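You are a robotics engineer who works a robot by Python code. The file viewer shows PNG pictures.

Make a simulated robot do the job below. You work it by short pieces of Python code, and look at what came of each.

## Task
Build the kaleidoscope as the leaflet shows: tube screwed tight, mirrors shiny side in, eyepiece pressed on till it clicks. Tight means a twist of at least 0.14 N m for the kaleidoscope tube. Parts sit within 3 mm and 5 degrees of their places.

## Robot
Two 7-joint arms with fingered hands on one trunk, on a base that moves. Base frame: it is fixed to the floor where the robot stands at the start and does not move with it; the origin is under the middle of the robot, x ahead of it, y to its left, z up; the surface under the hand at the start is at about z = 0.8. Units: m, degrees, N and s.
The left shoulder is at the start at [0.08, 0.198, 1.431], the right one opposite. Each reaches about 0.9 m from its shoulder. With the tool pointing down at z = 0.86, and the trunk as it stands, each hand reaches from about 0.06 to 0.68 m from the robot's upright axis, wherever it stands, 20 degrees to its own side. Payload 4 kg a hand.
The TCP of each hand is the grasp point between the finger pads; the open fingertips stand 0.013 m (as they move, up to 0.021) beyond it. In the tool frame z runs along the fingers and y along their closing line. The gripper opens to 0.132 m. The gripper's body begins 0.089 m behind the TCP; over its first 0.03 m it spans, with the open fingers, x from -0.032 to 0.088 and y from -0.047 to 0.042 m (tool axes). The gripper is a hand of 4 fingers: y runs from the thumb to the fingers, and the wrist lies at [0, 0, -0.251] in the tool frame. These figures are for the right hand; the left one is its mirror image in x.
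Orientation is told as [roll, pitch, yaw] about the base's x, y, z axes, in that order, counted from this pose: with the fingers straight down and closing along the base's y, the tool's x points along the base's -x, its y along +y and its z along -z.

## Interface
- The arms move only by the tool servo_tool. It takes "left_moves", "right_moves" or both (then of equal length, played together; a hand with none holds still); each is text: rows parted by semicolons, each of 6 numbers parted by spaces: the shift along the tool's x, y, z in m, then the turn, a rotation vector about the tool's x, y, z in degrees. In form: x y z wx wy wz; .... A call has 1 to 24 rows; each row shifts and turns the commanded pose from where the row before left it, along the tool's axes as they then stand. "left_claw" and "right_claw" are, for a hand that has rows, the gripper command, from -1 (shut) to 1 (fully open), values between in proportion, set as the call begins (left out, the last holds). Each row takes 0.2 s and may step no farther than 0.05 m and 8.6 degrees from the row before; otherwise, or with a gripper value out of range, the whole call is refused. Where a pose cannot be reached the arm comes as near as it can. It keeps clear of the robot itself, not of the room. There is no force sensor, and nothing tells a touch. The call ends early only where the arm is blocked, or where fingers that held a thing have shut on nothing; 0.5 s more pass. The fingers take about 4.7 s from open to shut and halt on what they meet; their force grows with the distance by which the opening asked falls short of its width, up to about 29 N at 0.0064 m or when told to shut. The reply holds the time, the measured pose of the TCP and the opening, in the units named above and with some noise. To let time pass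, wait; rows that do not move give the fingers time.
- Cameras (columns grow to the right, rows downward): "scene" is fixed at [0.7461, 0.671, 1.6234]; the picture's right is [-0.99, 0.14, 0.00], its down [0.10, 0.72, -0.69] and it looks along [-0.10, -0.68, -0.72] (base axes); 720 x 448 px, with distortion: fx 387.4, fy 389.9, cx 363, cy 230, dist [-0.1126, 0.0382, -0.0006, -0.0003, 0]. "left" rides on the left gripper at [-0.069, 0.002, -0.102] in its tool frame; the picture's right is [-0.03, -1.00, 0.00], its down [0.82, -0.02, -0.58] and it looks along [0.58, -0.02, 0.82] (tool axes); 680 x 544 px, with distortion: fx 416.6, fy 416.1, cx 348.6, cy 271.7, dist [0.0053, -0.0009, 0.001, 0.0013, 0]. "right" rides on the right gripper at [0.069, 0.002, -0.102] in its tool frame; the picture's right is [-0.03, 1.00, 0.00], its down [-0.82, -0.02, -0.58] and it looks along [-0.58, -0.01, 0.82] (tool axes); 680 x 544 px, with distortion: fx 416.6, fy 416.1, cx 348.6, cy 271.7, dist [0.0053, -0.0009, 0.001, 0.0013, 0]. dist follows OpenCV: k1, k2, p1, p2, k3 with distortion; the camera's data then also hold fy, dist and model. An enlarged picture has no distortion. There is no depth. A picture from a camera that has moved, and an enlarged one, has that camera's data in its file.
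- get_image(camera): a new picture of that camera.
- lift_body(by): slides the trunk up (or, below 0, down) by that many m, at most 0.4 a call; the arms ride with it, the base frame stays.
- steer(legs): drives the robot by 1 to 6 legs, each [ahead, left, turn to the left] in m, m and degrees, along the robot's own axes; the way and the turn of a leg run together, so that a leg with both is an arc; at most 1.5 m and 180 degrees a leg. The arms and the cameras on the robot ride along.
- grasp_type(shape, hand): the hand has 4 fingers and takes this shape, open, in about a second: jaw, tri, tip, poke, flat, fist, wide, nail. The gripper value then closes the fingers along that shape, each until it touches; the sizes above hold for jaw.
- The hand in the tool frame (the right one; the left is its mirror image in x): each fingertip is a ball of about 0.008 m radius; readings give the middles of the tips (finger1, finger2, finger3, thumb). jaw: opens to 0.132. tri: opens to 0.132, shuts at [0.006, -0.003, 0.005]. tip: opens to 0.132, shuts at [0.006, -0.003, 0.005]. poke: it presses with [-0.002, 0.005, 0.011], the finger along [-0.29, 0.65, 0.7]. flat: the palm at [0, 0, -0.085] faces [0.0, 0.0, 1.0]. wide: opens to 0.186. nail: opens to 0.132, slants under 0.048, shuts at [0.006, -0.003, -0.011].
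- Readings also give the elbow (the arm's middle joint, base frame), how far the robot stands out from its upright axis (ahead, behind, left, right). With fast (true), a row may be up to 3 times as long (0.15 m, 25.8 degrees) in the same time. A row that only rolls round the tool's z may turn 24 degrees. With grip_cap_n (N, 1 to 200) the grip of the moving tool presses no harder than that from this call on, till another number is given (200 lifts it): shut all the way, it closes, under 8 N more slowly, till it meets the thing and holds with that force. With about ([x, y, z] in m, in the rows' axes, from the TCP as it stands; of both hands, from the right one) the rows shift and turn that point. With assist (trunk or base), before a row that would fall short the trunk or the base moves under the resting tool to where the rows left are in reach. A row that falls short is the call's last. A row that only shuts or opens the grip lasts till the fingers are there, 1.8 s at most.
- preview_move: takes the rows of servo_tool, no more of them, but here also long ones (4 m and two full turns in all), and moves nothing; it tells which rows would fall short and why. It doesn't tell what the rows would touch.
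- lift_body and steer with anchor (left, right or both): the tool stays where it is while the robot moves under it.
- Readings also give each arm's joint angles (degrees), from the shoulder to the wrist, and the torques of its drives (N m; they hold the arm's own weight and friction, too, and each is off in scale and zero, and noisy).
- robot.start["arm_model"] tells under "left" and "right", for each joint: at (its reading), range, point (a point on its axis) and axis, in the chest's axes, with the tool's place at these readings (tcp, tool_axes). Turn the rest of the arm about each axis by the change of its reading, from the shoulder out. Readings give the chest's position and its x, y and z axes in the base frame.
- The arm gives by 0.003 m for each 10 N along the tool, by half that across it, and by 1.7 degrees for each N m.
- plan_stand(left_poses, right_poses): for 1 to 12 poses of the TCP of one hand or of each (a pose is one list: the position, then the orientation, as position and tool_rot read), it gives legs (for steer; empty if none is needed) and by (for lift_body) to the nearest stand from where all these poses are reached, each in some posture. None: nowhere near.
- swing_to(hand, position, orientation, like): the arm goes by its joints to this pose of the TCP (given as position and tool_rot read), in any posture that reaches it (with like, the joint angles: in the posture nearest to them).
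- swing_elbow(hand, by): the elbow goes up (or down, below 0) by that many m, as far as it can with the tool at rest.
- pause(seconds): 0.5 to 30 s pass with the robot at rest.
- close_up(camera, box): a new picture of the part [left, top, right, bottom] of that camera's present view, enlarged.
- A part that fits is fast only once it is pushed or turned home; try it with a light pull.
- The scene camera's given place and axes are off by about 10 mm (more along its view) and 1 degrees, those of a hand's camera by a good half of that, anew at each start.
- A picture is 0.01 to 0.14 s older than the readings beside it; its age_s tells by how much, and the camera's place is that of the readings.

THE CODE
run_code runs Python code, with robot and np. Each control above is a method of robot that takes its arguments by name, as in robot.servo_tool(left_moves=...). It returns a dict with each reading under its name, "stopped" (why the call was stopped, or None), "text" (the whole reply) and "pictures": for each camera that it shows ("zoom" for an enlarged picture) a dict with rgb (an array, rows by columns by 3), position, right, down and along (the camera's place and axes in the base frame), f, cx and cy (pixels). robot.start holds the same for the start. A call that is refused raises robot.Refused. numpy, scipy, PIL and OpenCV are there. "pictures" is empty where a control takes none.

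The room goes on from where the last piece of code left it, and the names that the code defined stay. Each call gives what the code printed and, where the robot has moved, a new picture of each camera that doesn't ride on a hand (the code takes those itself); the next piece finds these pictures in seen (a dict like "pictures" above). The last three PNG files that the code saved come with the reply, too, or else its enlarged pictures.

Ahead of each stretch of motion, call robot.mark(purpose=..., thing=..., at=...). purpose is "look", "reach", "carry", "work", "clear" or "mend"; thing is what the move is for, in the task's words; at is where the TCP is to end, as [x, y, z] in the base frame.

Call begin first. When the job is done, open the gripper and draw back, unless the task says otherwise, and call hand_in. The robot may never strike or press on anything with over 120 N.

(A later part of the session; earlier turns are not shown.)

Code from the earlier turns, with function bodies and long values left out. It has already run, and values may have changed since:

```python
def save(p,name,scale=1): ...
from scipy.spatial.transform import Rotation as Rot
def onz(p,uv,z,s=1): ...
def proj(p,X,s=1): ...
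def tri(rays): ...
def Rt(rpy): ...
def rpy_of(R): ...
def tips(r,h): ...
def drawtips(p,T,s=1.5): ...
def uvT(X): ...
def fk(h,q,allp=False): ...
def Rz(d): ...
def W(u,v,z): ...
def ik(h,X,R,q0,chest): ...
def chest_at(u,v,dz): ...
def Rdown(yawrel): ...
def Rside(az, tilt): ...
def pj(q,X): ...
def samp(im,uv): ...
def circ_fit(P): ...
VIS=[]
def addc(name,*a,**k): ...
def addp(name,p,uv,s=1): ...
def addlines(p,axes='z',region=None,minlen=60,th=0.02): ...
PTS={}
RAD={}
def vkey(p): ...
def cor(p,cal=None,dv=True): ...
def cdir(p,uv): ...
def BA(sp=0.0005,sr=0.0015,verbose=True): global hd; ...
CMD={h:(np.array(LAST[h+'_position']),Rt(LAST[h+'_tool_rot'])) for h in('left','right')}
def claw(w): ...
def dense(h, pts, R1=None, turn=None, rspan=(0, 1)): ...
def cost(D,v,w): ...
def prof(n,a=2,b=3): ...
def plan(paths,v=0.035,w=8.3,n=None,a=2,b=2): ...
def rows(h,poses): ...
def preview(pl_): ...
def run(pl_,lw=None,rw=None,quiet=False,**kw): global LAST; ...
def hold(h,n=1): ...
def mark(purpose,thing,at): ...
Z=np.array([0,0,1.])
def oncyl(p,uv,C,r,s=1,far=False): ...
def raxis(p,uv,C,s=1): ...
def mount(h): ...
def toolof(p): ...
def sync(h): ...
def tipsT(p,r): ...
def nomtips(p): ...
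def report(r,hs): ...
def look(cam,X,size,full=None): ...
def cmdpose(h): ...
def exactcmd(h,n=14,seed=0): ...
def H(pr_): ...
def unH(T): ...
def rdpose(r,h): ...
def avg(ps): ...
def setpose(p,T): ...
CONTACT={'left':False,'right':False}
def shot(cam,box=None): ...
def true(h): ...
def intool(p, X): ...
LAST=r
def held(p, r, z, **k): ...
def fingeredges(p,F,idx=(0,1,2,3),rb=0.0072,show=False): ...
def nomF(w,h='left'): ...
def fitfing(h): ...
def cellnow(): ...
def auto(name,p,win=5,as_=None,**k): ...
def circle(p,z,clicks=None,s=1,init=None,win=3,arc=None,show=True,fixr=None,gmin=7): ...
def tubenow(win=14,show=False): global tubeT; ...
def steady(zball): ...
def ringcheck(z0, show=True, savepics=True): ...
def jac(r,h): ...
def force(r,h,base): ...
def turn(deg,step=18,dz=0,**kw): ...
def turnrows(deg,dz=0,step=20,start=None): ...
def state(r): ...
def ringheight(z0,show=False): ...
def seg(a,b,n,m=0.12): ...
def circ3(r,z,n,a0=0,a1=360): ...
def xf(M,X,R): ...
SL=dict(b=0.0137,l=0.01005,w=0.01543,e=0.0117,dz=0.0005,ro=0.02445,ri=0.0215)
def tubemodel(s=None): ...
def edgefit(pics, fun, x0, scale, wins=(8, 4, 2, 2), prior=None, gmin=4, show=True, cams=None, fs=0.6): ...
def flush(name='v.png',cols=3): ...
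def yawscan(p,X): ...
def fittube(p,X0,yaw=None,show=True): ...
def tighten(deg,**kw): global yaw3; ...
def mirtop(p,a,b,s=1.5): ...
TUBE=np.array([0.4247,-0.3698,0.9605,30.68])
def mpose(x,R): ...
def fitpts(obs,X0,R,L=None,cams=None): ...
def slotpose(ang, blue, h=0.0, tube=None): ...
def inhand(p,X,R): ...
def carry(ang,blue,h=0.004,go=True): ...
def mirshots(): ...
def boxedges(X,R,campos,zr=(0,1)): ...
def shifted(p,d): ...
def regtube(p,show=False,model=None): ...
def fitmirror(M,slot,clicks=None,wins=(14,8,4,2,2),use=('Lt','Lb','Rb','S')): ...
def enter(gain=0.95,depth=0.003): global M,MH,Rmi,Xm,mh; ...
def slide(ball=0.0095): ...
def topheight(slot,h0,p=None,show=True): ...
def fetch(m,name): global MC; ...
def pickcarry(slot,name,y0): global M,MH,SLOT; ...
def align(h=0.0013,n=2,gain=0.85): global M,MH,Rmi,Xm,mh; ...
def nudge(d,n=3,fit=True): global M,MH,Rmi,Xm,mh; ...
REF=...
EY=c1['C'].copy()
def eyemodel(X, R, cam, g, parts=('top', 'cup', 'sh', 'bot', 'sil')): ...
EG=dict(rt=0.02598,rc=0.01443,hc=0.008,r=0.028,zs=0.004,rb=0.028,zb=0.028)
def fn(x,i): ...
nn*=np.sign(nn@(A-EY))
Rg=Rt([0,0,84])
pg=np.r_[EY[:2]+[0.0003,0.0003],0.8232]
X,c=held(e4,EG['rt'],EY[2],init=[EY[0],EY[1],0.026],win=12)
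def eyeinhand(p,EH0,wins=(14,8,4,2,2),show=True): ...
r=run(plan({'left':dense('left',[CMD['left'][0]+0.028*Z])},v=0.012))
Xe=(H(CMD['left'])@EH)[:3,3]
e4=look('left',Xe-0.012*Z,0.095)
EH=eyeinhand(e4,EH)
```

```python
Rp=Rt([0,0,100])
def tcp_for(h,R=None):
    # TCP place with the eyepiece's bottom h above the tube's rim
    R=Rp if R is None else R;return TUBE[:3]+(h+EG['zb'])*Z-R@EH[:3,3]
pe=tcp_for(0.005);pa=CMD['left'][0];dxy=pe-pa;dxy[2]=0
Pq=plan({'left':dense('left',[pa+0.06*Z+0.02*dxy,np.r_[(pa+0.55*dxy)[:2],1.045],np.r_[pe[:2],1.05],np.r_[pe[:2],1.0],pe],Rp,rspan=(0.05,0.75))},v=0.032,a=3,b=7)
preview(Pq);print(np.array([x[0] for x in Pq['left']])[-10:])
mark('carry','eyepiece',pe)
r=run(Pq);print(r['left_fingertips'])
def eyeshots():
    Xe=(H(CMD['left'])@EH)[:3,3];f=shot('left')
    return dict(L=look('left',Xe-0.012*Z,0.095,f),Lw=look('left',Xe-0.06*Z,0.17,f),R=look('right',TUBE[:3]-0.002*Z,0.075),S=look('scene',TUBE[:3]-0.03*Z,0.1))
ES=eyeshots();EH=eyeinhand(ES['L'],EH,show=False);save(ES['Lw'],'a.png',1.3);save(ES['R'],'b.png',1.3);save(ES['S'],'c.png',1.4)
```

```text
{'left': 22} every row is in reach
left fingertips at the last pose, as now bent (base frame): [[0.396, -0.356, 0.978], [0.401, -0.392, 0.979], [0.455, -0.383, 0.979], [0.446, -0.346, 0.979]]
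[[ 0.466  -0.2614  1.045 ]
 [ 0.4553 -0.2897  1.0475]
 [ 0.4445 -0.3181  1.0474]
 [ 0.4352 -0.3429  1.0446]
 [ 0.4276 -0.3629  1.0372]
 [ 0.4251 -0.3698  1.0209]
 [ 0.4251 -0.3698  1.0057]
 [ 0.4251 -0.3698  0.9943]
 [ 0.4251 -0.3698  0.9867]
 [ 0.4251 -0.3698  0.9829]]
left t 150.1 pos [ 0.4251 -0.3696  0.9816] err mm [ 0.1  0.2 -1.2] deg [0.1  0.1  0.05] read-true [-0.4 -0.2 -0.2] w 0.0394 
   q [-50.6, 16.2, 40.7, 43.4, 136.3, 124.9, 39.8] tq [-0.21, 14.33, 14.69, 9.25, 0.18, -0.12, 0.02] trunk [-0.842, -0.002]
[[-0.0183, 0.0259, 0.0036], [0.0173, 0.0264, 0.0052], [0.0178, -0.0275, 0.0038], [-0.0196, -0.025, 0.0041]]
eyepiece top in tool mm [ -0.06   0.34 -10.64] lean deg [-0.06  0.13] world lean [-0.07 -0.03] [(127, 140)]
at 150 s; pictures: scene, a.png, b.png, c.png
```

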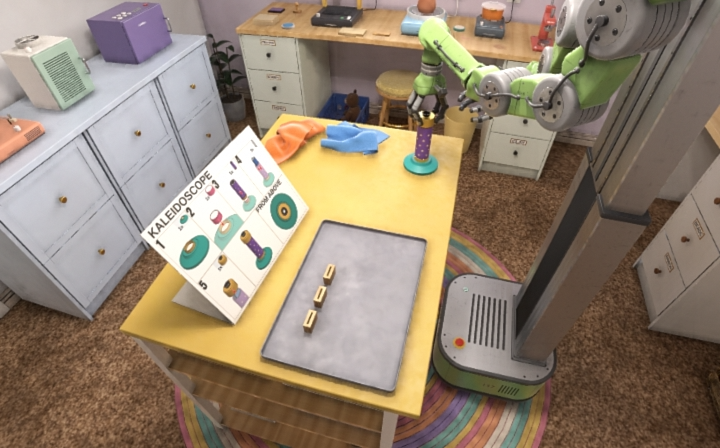

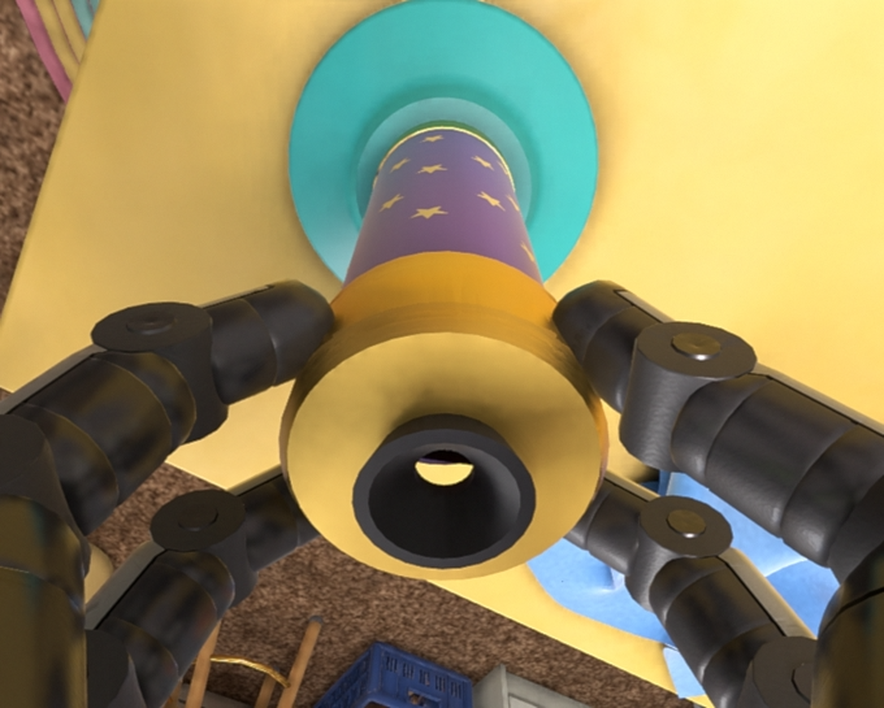

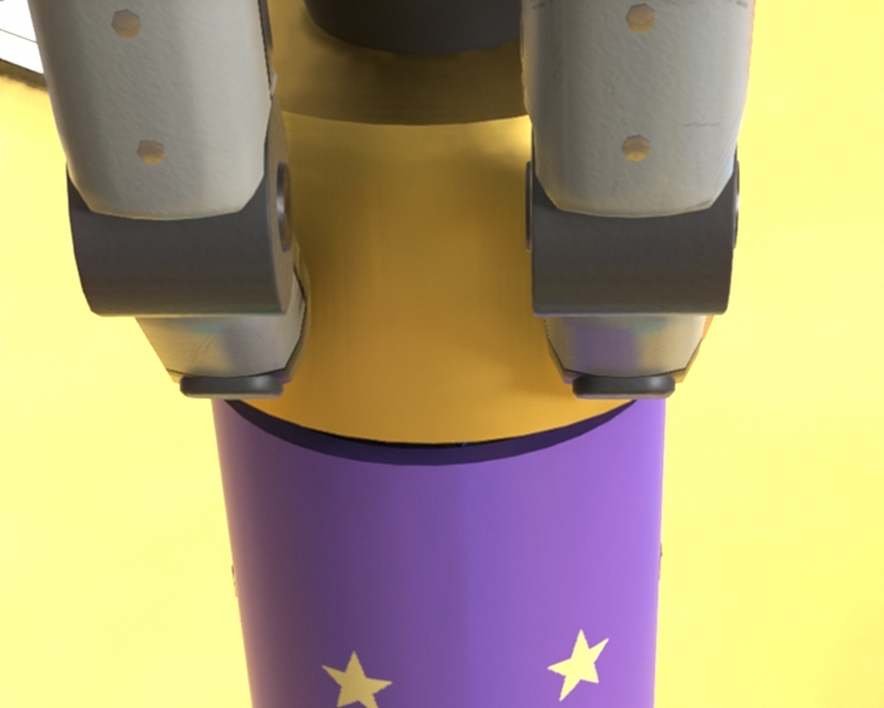

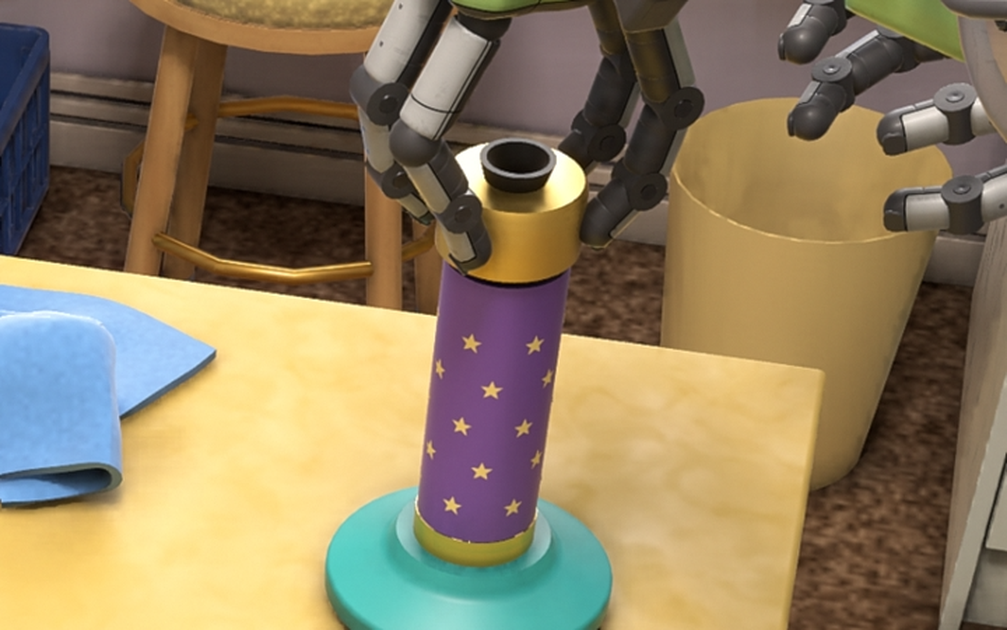

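```python
def tubemodel(cam,z0,z1,rim):
    c=cam-TUBE[:3];az=np.degrees(np.arctan2(c[1],c[0]));al=np.degrees(np.arccos(SL['ro']/np.hypot(*c[:2])));o=[]
    for s in(-1,1):
        u=Rz(az+s*al)@np.array([SL['ro'],0,0]);o.append(seg(u+z0*Z,u+z1*Z,24,0))
    if rim:o.append(circ3(SL['ro'],0,20,az-55,az+55))
    return np.vstack(o)
def fiteye(ES,rim=True,X0=None,keys=('Lw','R','S'),zt=0.0,show=True,free=False):
    cams=[];X,R=unH(H(toolof(ES['Lw']))@EH) if X0 is None else (X0,np.eye(3))
    for k in keys:
        p_=ES[k];q=cor(p_);z0,z1=dict(Lw=(-0.03,-0.11),R=(-0.012-zt,-0.05),S=(-0.012-zt,-0.08))[k];Tm=tubemodel(q['position'],z0,z1,rim and k!='Lw')
        v=TUBE[:3]-q['position'];v/=np.linalg.norm(v);s_=np.cross(v,Z);s_/=np.linalg.norm(s_);up=np.cross(s_,v);T0=TUBE[:3]-DREF[k]
        x,st=edgefit([p_],lambda x,i:xf(Tm,x,np.eye(3)),T0,[1e-3]*3,wins=(8,4,2,2),show=show,prior=lambda y:[(y-T0)@v*3e4,(y-T0)@up*2e3])
        print(k,'shift',((TUBE[:3]-x)*1e3).round(2),st,end='; ');cams.append(shifted(p_,TUBE[:3]-x))
    Es=[eyemodel(np.zeros(3),np.eye(3),R.T@(q['position']-X),EG,('top','cup','bot','sil')) for q in cams]
    if X0 is None:
        # the left camera fixes only the side offset; the rest of its place is free
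        v=TUBE[:3]-cams[0]['position'];s_=np.cross(v,Z);s_/=np.linalg.norm(s_);a_=np.cross(s_,Z)
        fn=lambda x,i:xf(Es[i],x[:3]+(x[3]*a_+x[4]*Z if i==0 else 0),R)
        x,st=edgefit([ES[k] for k in keys],fn,np.r_[X,0,0],[1e-3]*5,wins=(10,6,3,2,2),cams=cams,show=show,prior=lambda y:y[3:]*500);ex=(x[3:]*1e3).round(2)
    else:
        fn=lambda x,i:xf(Es[i],x[:3],Rot.from_rotvec(np.radians([x[3],x[4],0])).as_matrix())
        x,st=edgefit([ES[k] for k in keys],fn,np.r_[X,0,0],[1e-3]*3+[1,1],wins=(14,8,4,2,2),cams=cams,show=show);ex=x[3:].round(2);R=Rot.from_rotvec(np.radians([x[3],x[4],0])).as_matrix()
    d=x[:3]-EG['zb']*R[:,2]-TUBE[:3];print('\neyepiece bottom from rim centre mm',(d*1e3).round(2),ex,st);return d
DREF=dict(Lw=np.zeros(3),R=regtube(REF['R'])[0],S=regtube(REF['S'])[0]);print(DREF)
d=fiteye(ES);flush()
```

```text
{'Lw': array([0., 0., 0.]), 'R': array([ 0.0003, -0.0004,  0.    ]), 'S': array([-0.0003,  0.0002, -0.0001])}
Lw shift [ 0.27 -1.49  0.87] [(41, 48)]; R shift [ 0.36 -0.53 -0.  ] [(58, 68)]; S shift [-0.35  0.28 -0.26] [(65, 68)]; 
eyepiece bottom from rim centre mm [ 0.34 -1.12  4.31] [-0.18  0.69] [(115, 144), (36, 144), (106, 144)]
at 150 s; pictures: v.png
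```

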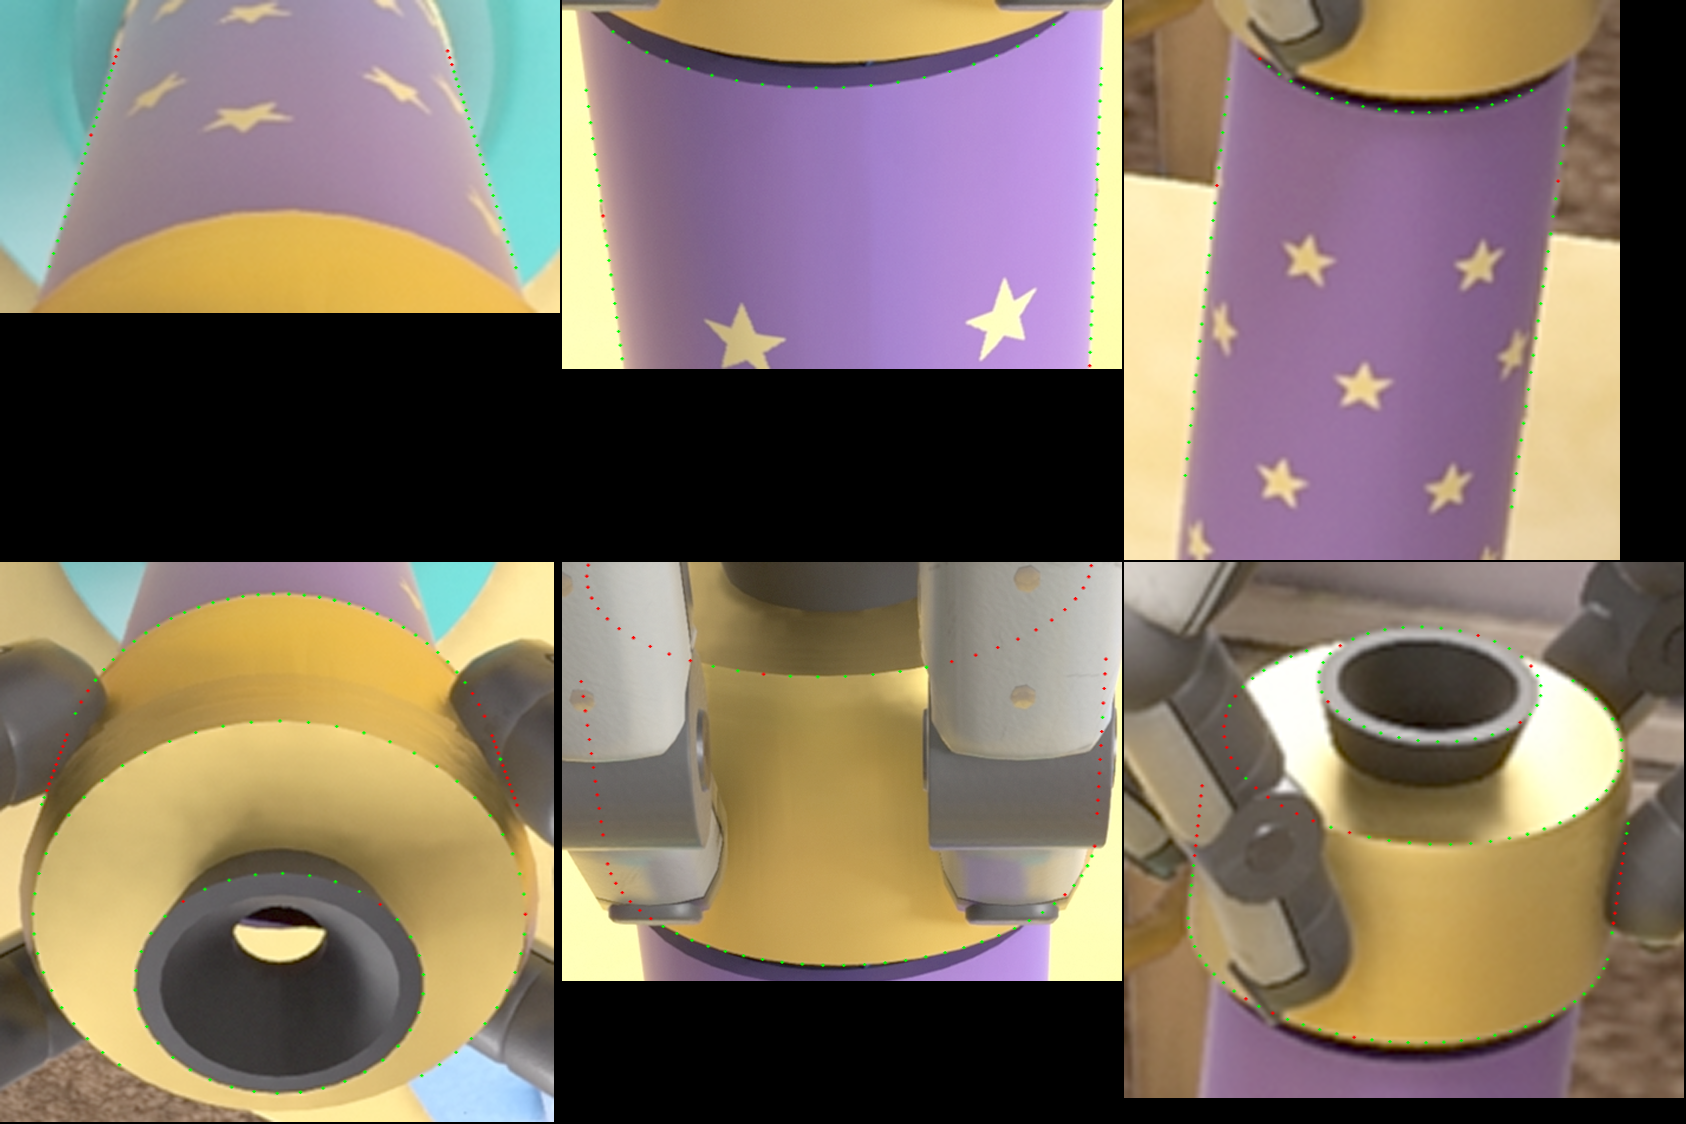

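```python
TQ=[np.array(LAST['left_joint torques'])]
def estep(dmm,n=3,rim=True,zt=0.0,**kw):
    global ES,EH,d
    pa,Ra=CMD['left'];dd=np.array(dmm)*1e-3
    r=run({'left':[(pa+np.r_[dd[:2],dd[2]*f],Ra) for f in np.linspace(0,1,n+1)[1:]]},**kw);print(r['left_fingertips'],'force',force(r,'left',np.mean(TQ,0)))
    ES=eyeshots();EH=eyeinhand(ES['L'],EH,show=False);d=fiteye(ES,rim=rim,zt=zt);save(ES['R'],'b.png',1.2);flush();return r
r=estep([-0.3,1.0,-3.3],rim=False);TQ.append(np.array(r['left_joint torques']))
```

```text
left t 151.9 pos [ 0.4231 -0.368   0.9799] err mm [-1.7  0.8  0.3] deg [0.02 0.07 0.03] read-true [0.4 0.1 0.3] w 0.0394 
   q [-50.7, 15.5, 40.8, 43.9, 136.4, 124.7, 40.0] tq [0.41, 14.99, 15.19, 8.94, 0.08, -0.05, -0.04] trunk [-0.842, -0.002]
[[-0.0183, 0.0259, 0.0036], [0.0173, 0.0264, 0.0052], [0.0178, -0.0275, 0.0038], [-0.0196, -0.025, 0.0041]] force [0.2 0.9 1.3]
eyepiece top in tool mm [ -0.07   0.32 -10.66] lean deg [-0.1   0.11] world lean [-0.07  0.07] [(127, 140)]
Lw shift [ 0.3  -0.67  0.43] [(41, 48)]; R shift [ 0.17 -0.43 -0.32] [(37, 48)]; S shift [-0.35  0.21 -0.16] [(46, 48)]; 
eyepiece bottom from rim centre mm [-1.11  0.93  1.05] [-0.07  1.24] [(119, 144), (35, 144), (101, 144)]
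at 152 s; pictures: scene, b.png, v.png
```

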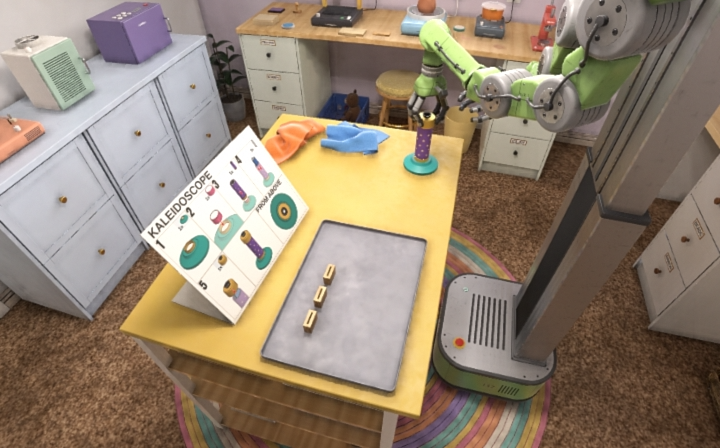

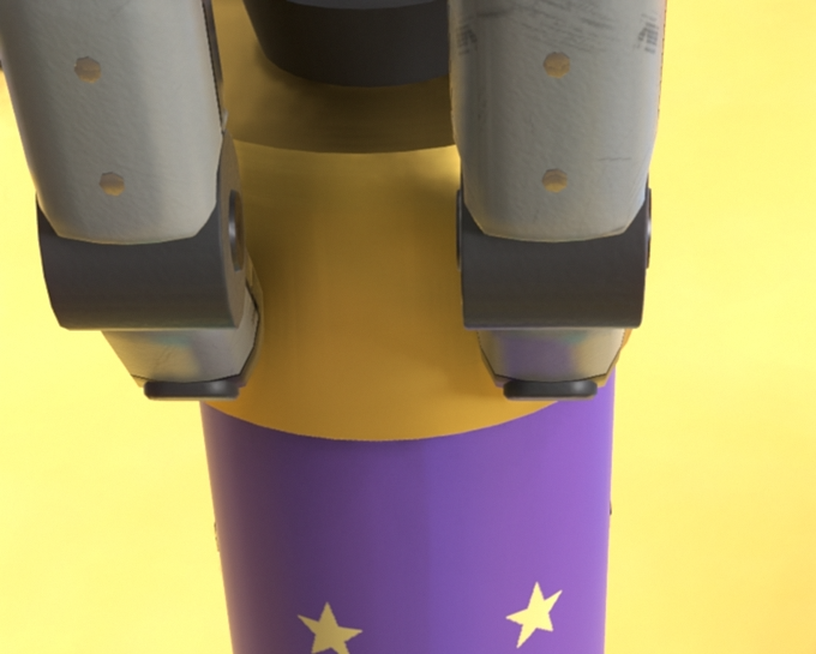

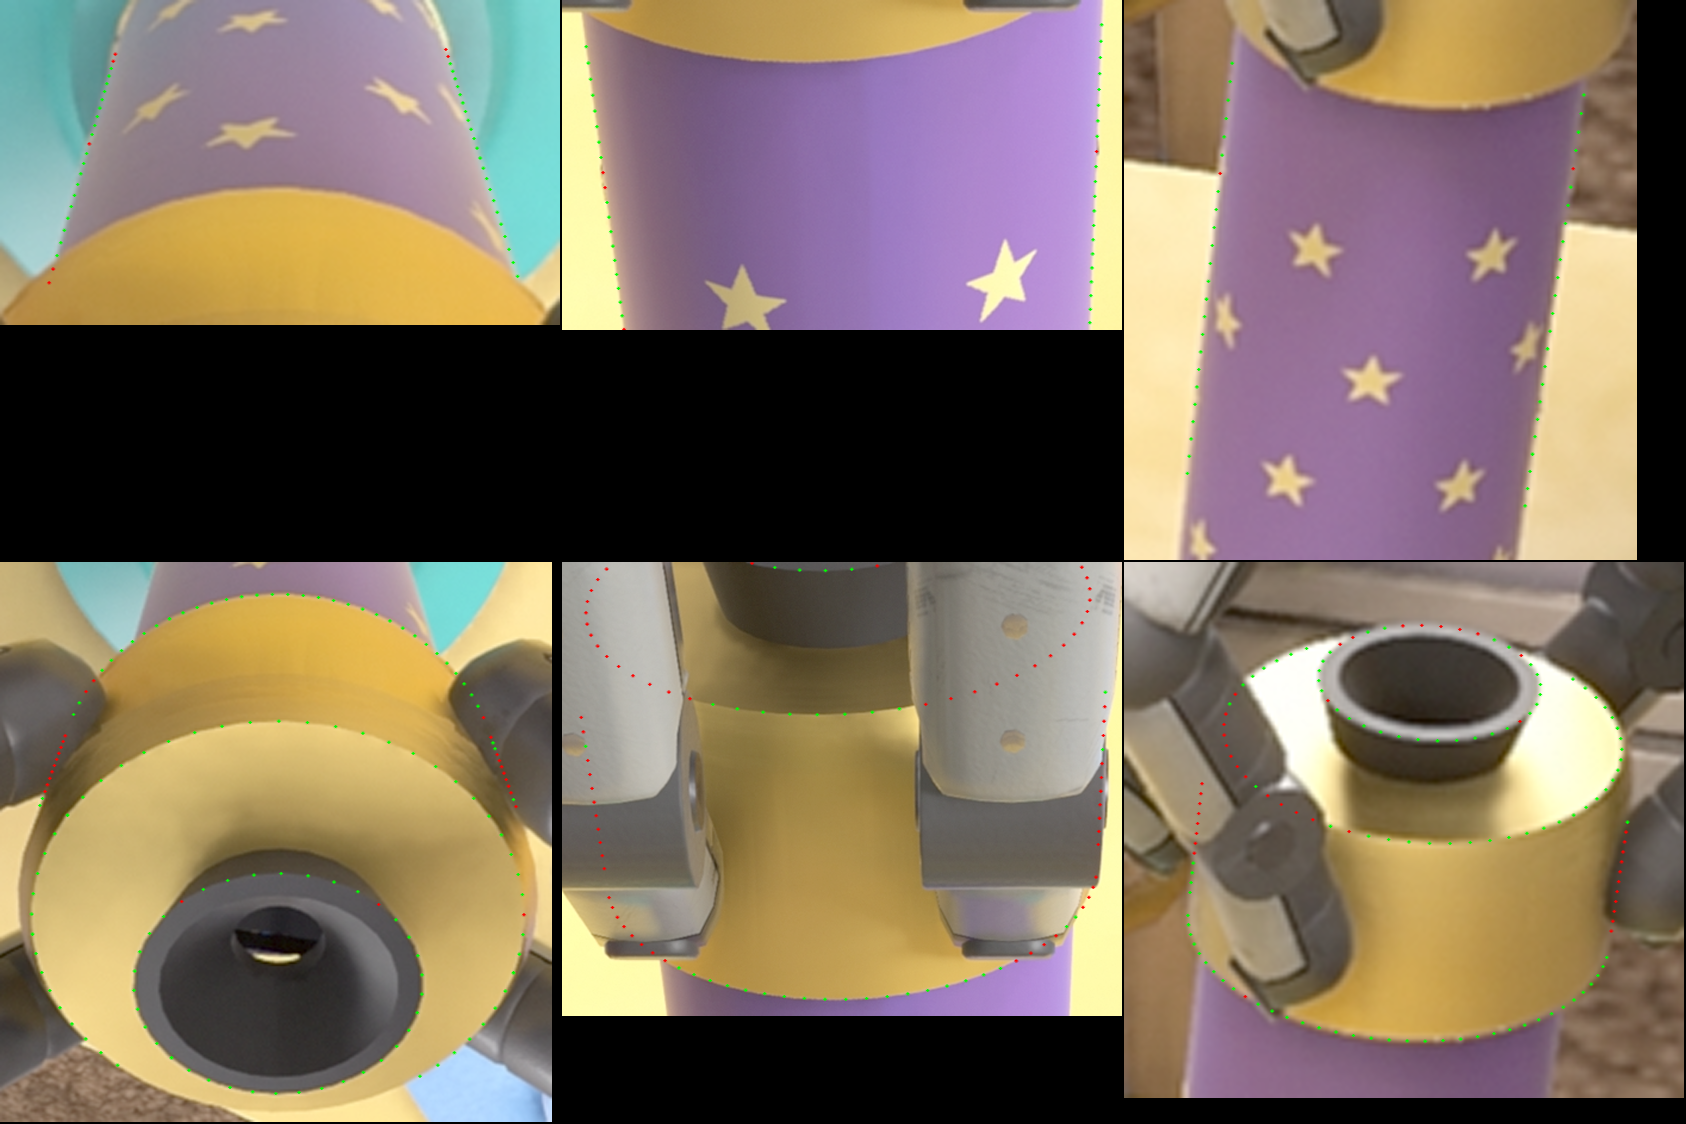

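```python
CONTACT['left']=True
r=estep([0.65,-0.45,-4.5],n=5,rim=False)
```

```text
left t 153.4 pos [ 0.4236 -0.3698  0.9739] err mm [-1.8 -0.5 -1.2] deg [ 0.    0.02 -0.02] read-true [ 0.8  0.6 -0.5] w 0.0394 
   q [-50.7, 16.1, 39.7, 43.7, 137.0, 123.6, 40.7] tq [0.02, 14.24, 15.04, 9.28, 0.13, -0.06, -0.04] trunk [-0.842, -0.002]
[[-0.0183, 0.0259, 0.0036], [0.0173, 0.0264, 0.0052], [0.0178, -0.0275, 0.0038], [-0.0196, -0.025, 0.0041]] force [-0.   0.2  0. ]
eyepiece top in tool mm [ -0.08   0.31 -10.66] lean deg [-0.07  0.15] world lean [-0.14  0.04] [(126, 140)]
Lw shift [ 0.73 -0.44  0.37] [(41, 48)]; R shift [ 0.09 -0.39 -0.44] [(34, 48)]; S shift [-0.36  0.22 -0.16] [(45, 48)]; 
eyepiece bottom from rim centre mm [-0.66 -0.31 -3.82] [-0.06  0.12] [(112, 144), (40, 144), (99, 144)]
at 153 s; pictures: scene, b.png, v.png
```

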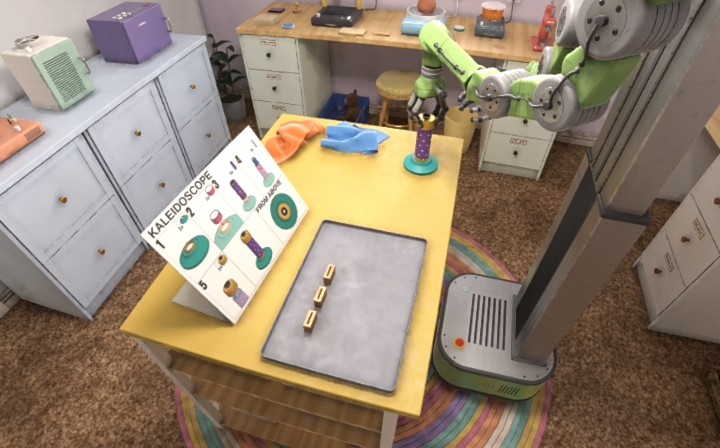

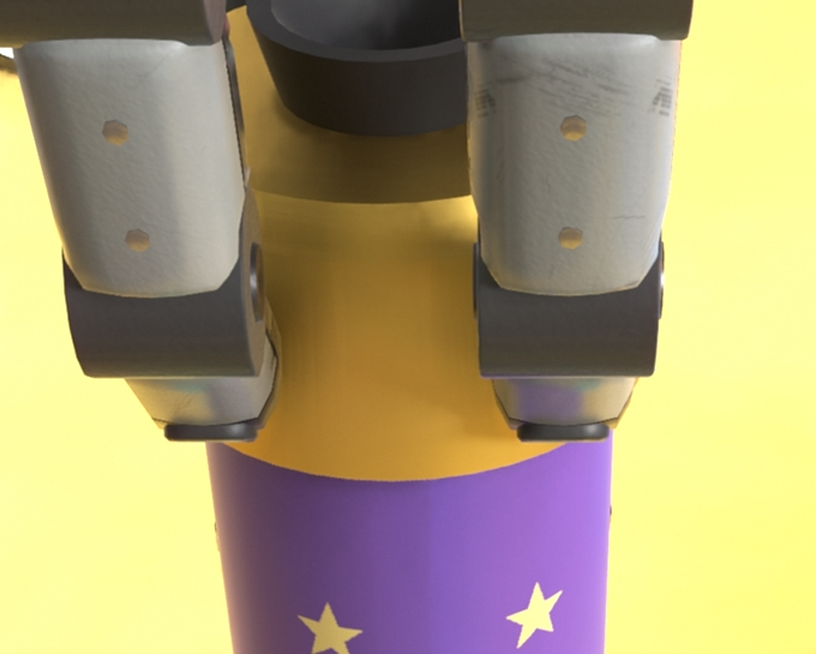

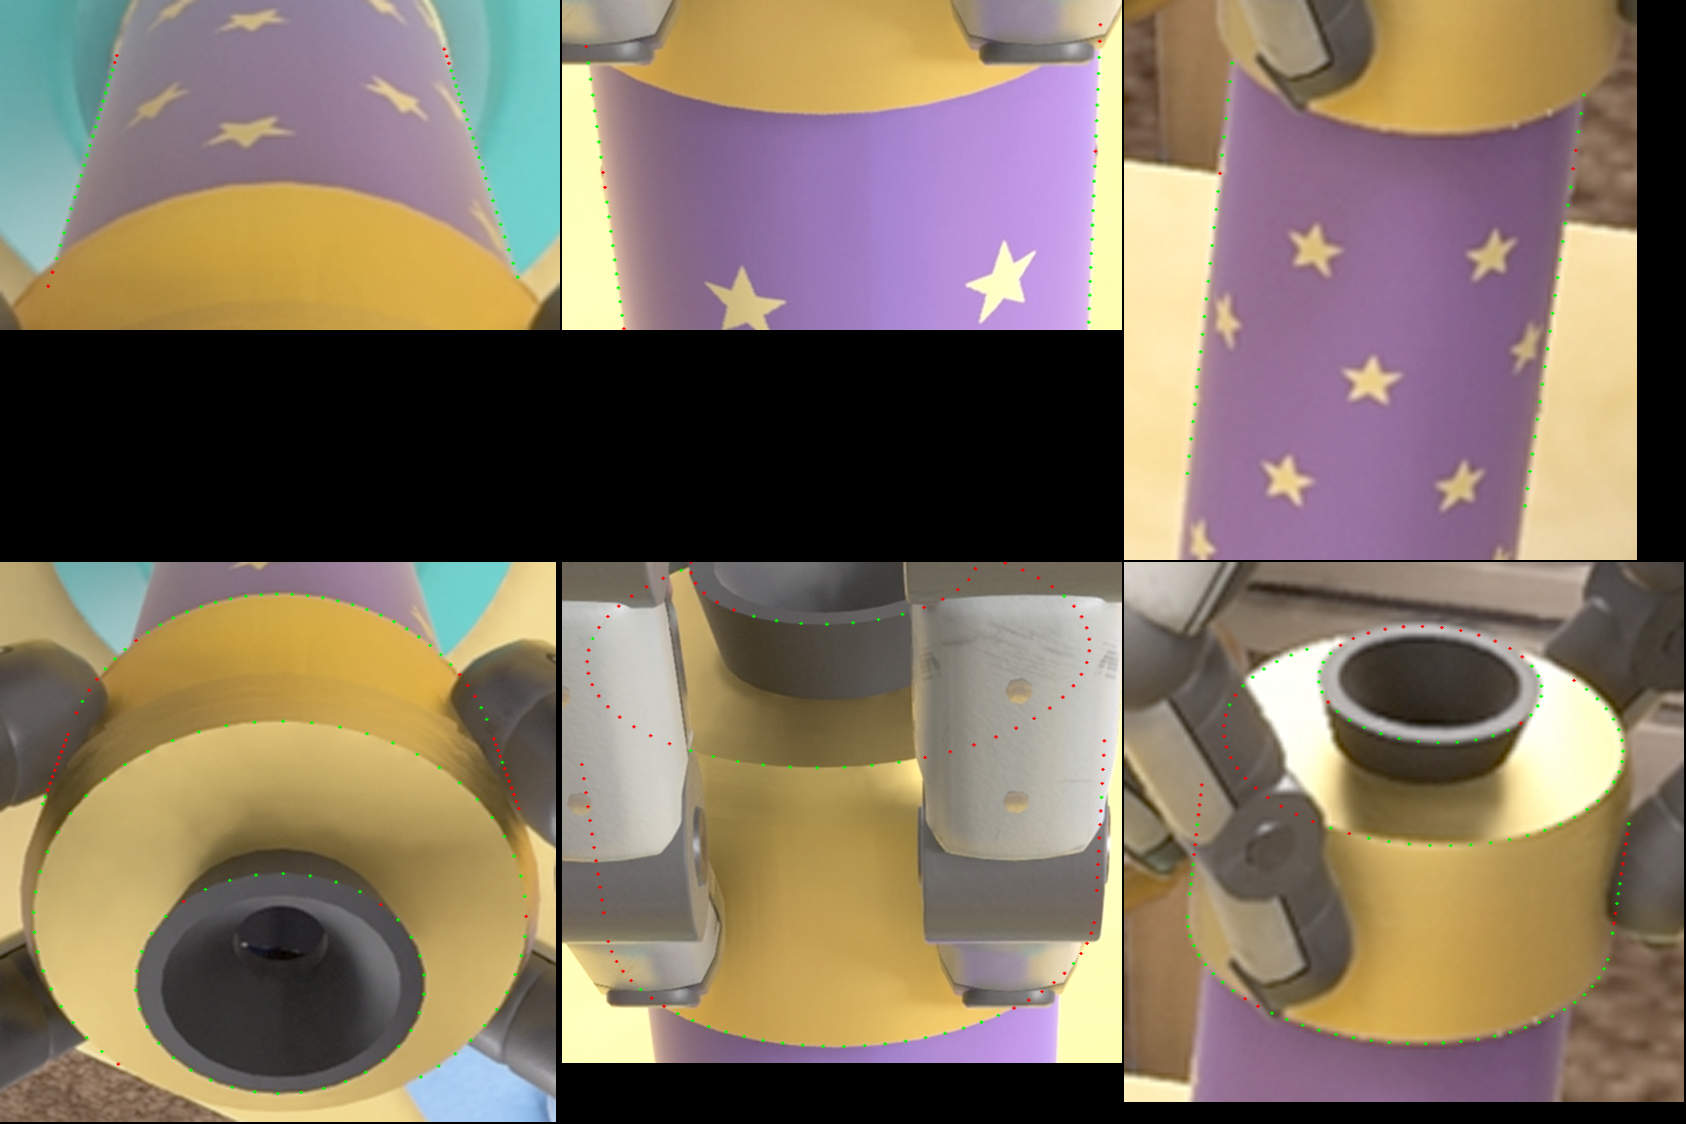

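```python
TQ.append(np.array(r['left_joint torques']))
mark('work','eyepiece',CMD['left'][0]-0.012*Z)
r=estep([0.4,0.15,-12],n=7,rim=False,zt=0.008)
```

```text
left t 155.3 pos [ 0.4246 -0.3694  0.9683] err mm [-1.2 -0.3  5.2] deg [-0.22  0.09  0.08] read-true [ 0.4  0.5 -1. ] w 0.0399 
   q [-50.6, 16.9, 38.0, 43.4, 138.2, 121.8, 41.7] tq [0.28, 10.71, 9.64, 4.44, 0.13, -0.49, -0.05] trunk [-0.842, -0.002]
[[-0.0183, 0.0259, 0.0036], [0.0173, 0.0264, 0.0052], [0.0178, -0.0275, 0.0038], [-0.0196, -0.025, 0.0041]] force [  0.7  -2.3 -12.9]
eyepiece top in tool mm [  0.03   0.46 -11.15] lean deg [0.21 0.11] world lean [ 0.02 -0.01] [(121, 140)]
Lw shift [ 0.52 -0.63  0.48] [(39, 48)]; R shift [ 0.   -0.12 -0.47] [(34, 48)]; S shift [-0.38  0.23 -0.17] [(47, 48)]; 
eyepiece bottom from rim centre mm [-0.03 -0.21 -9.42] [-0.08  0.73] [(114, 144), (45, 144), (97, 144)]
at 155 s; pictures: scene, b.png, v.png
```

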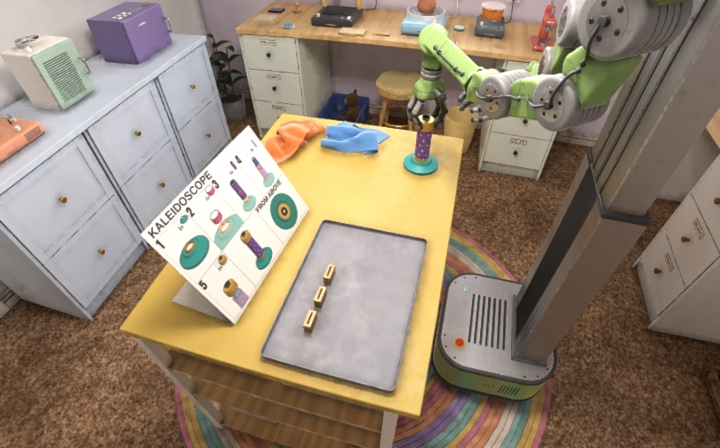

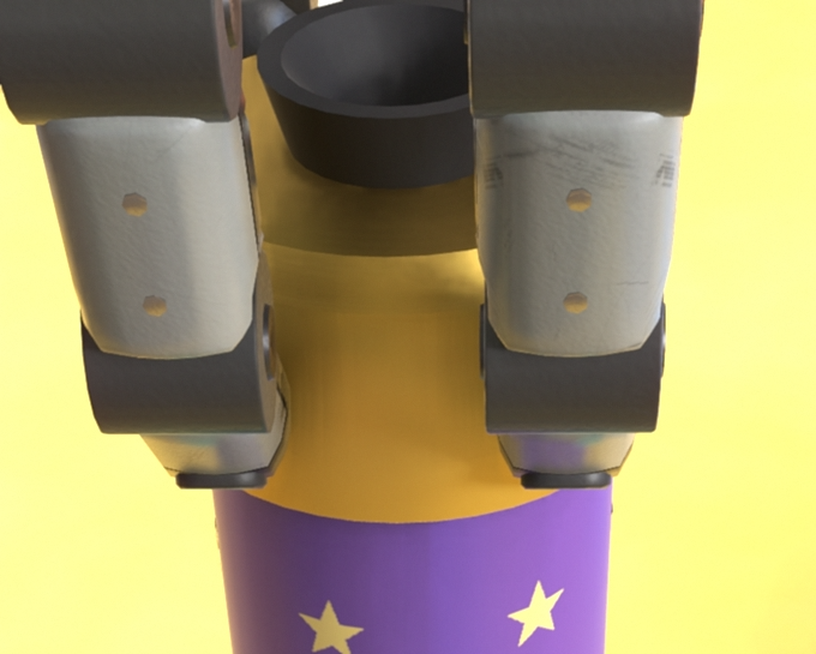

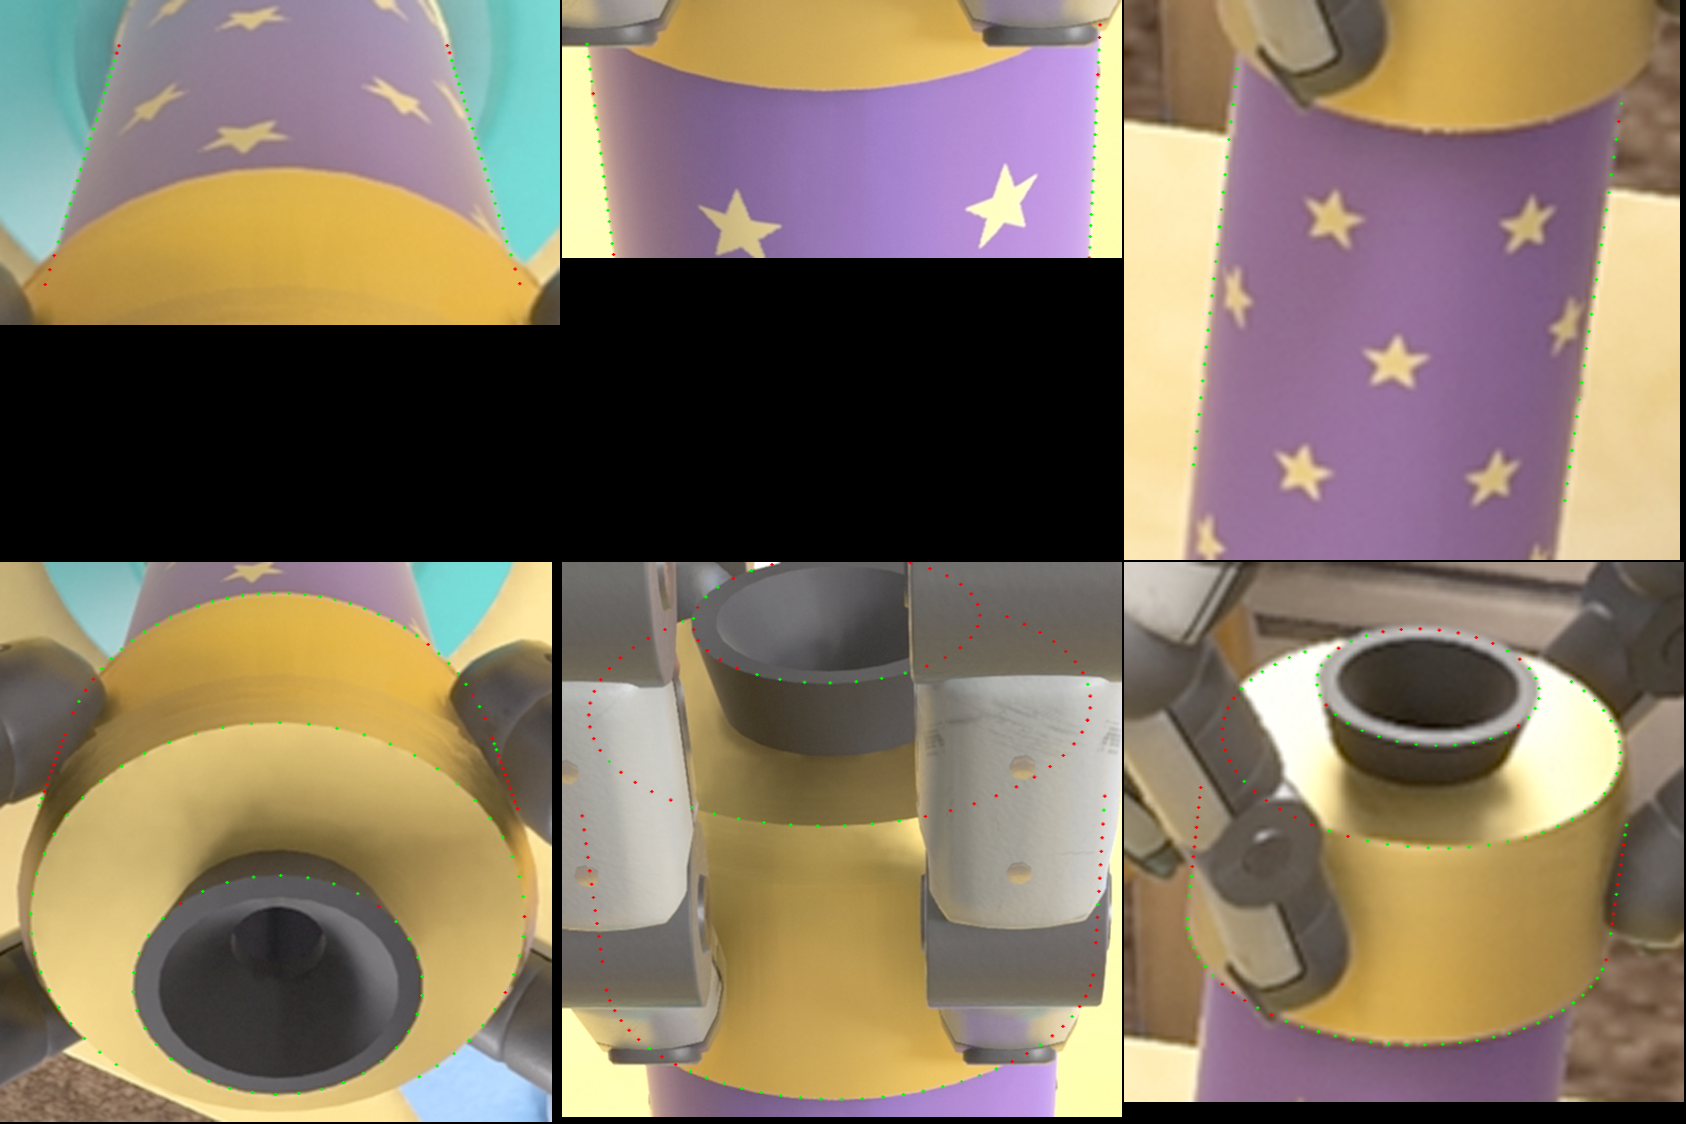

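```python
ES1=ES
mark('work','eyepiece',CMD['left'][0]-0.0055*Z)
r=estep([0,0,-5.5],n=4,rim=False,zt=0.008)
```

```text
left t 156.6 pos [ 0.4254 -0.3701  0.9675] err mm [-0.4 -1.   9.9] deg [-0.35 -0.13  0.09] read-true [-0.6  1.  -0.7] w 0.0398 
   q [-50.6, 17.2, 37.6, 43.4, 138.4, 121.3, 42.0] tq [0.01, 6.69, 5.92, 2.09, 0.34, -0.6, -0.01] trunk [-0.842, -0.002]
[[-0.0183, 0.0259, 0.0036], [0.0174, 0.0266, 0.0036], [0.0178, -0.0275, 0.0038], [-0.0196, -0.025, 0.0041]] force [  0.3  -3.9 -21.9]
eyepiece top in tool mm [  0.01   0.21 -11.67] lean deg [ 0.43 -0.03] world lean [-0.02 -0.06] [(118, 140)]
Lw shift [-0.5  -0.3   0.13] [(40, 48)]; R shift [-0.03  0.41 -0.3 ] [(37, 48)]; S shift [-0.39  0.23 -0.17] [(47, 48)]; 
eyepiece bottom from rim centre mm [-0.07 -0.09 -9.14] [-0.43 -0.16] [(116, 144), (45, 144), (102, 144)]
at 157 s; pictures: scene, b.png, v.png
```

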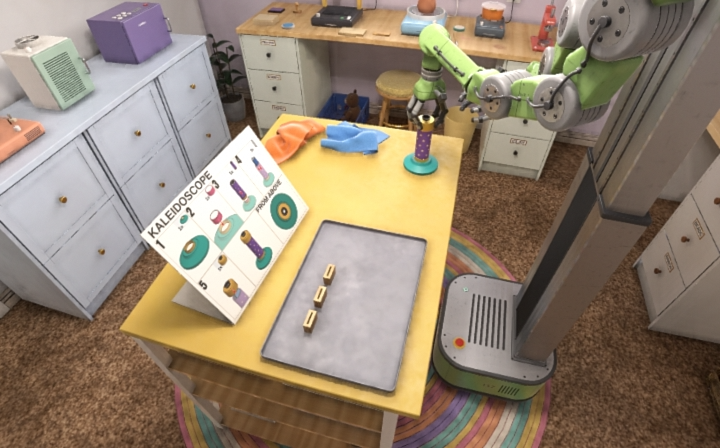

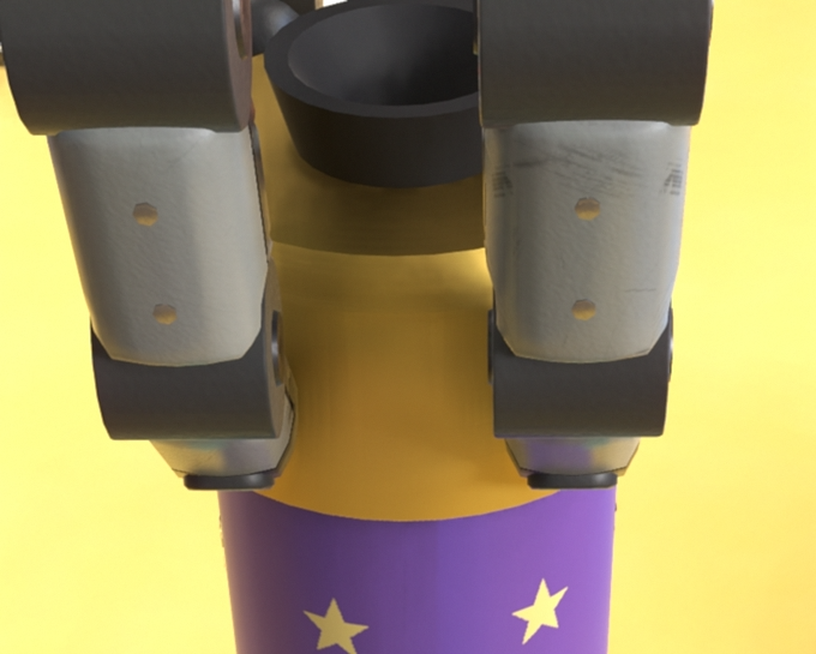

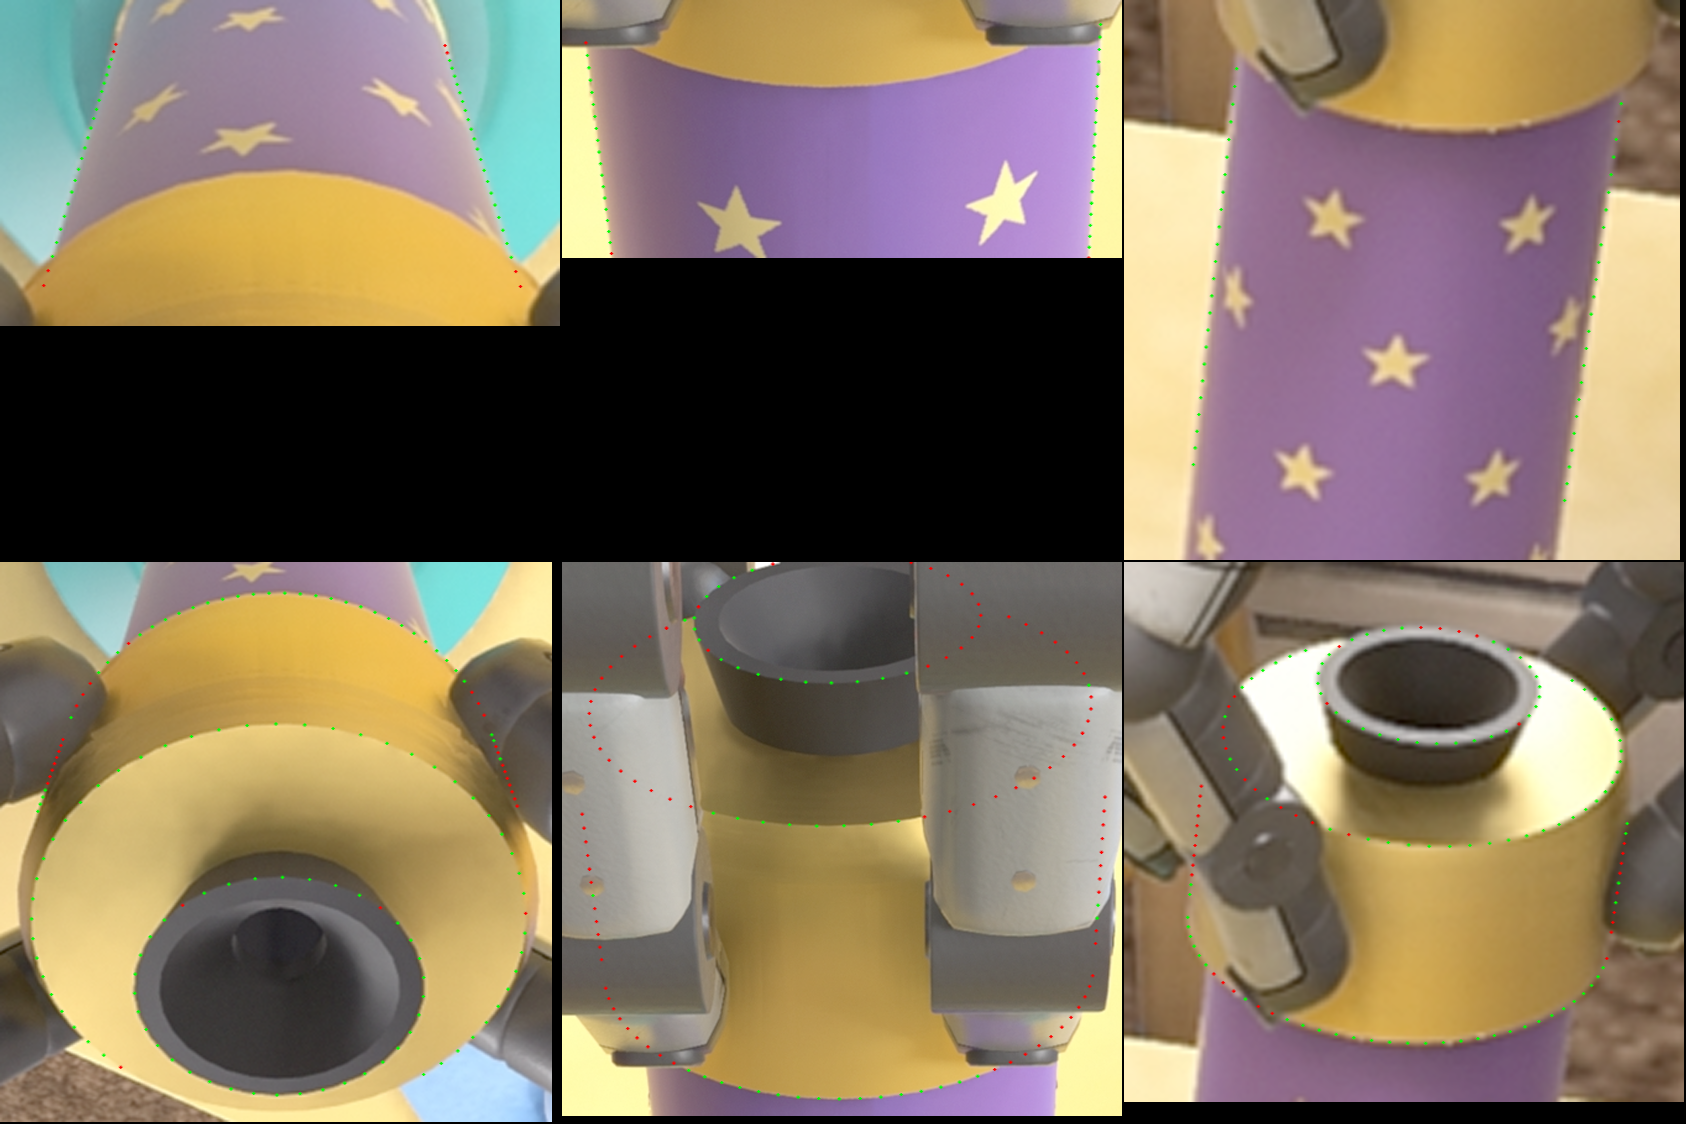

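```python
lf=shot('scene',[200,212,320,287]);save(lf,'a.png',2.2)
print({k:(v.round(4),round(float(RAD[k]),4)) for k,v in PTS.items() if k in RAD})
```

```text
{'tubeO': (array([0.6844, 0.1586, 0.9344]), 0.0244), 'step': (array([ 0.4246, -0.37  ,  0.8304]), 0.032), 'floor': (array([ 0.4246, -0.37  ,  0.8306]), 0.016), 'sock': (array([ 0.4246, -0.3699,  0.8384]), 0.0201), 'cup': (array([ 0.5619, -0.0071,  0.8402]), 0.0145), 'eyeT': (array([ 0.5619, -0.0071,  0.8322]), 0.026), 'cellI': (array([ 0.6733, -0.0325,  0.8223]), 0.015), 'cell2': (array([ 0.5468, -0.0895,  0.8181]), 0.015), '_cellH': (array([ 0.425 , -0.3708,  0.8598]), 0.0151), '_cellS': (array([ 0.425 , -0.3701,  0.8484]), 0.0151), '_cellH2': (array([ 0.4242, -0.3688,  0.8563]), 0.015), '_ringB': (array([ 0.4239, -0.3706,  0.8515]), 0.025), '_tubeH': (array([ 0.4242, -0.3693,  0.9818]), 0.0245)}
at 157 s; pictures: a.png
```

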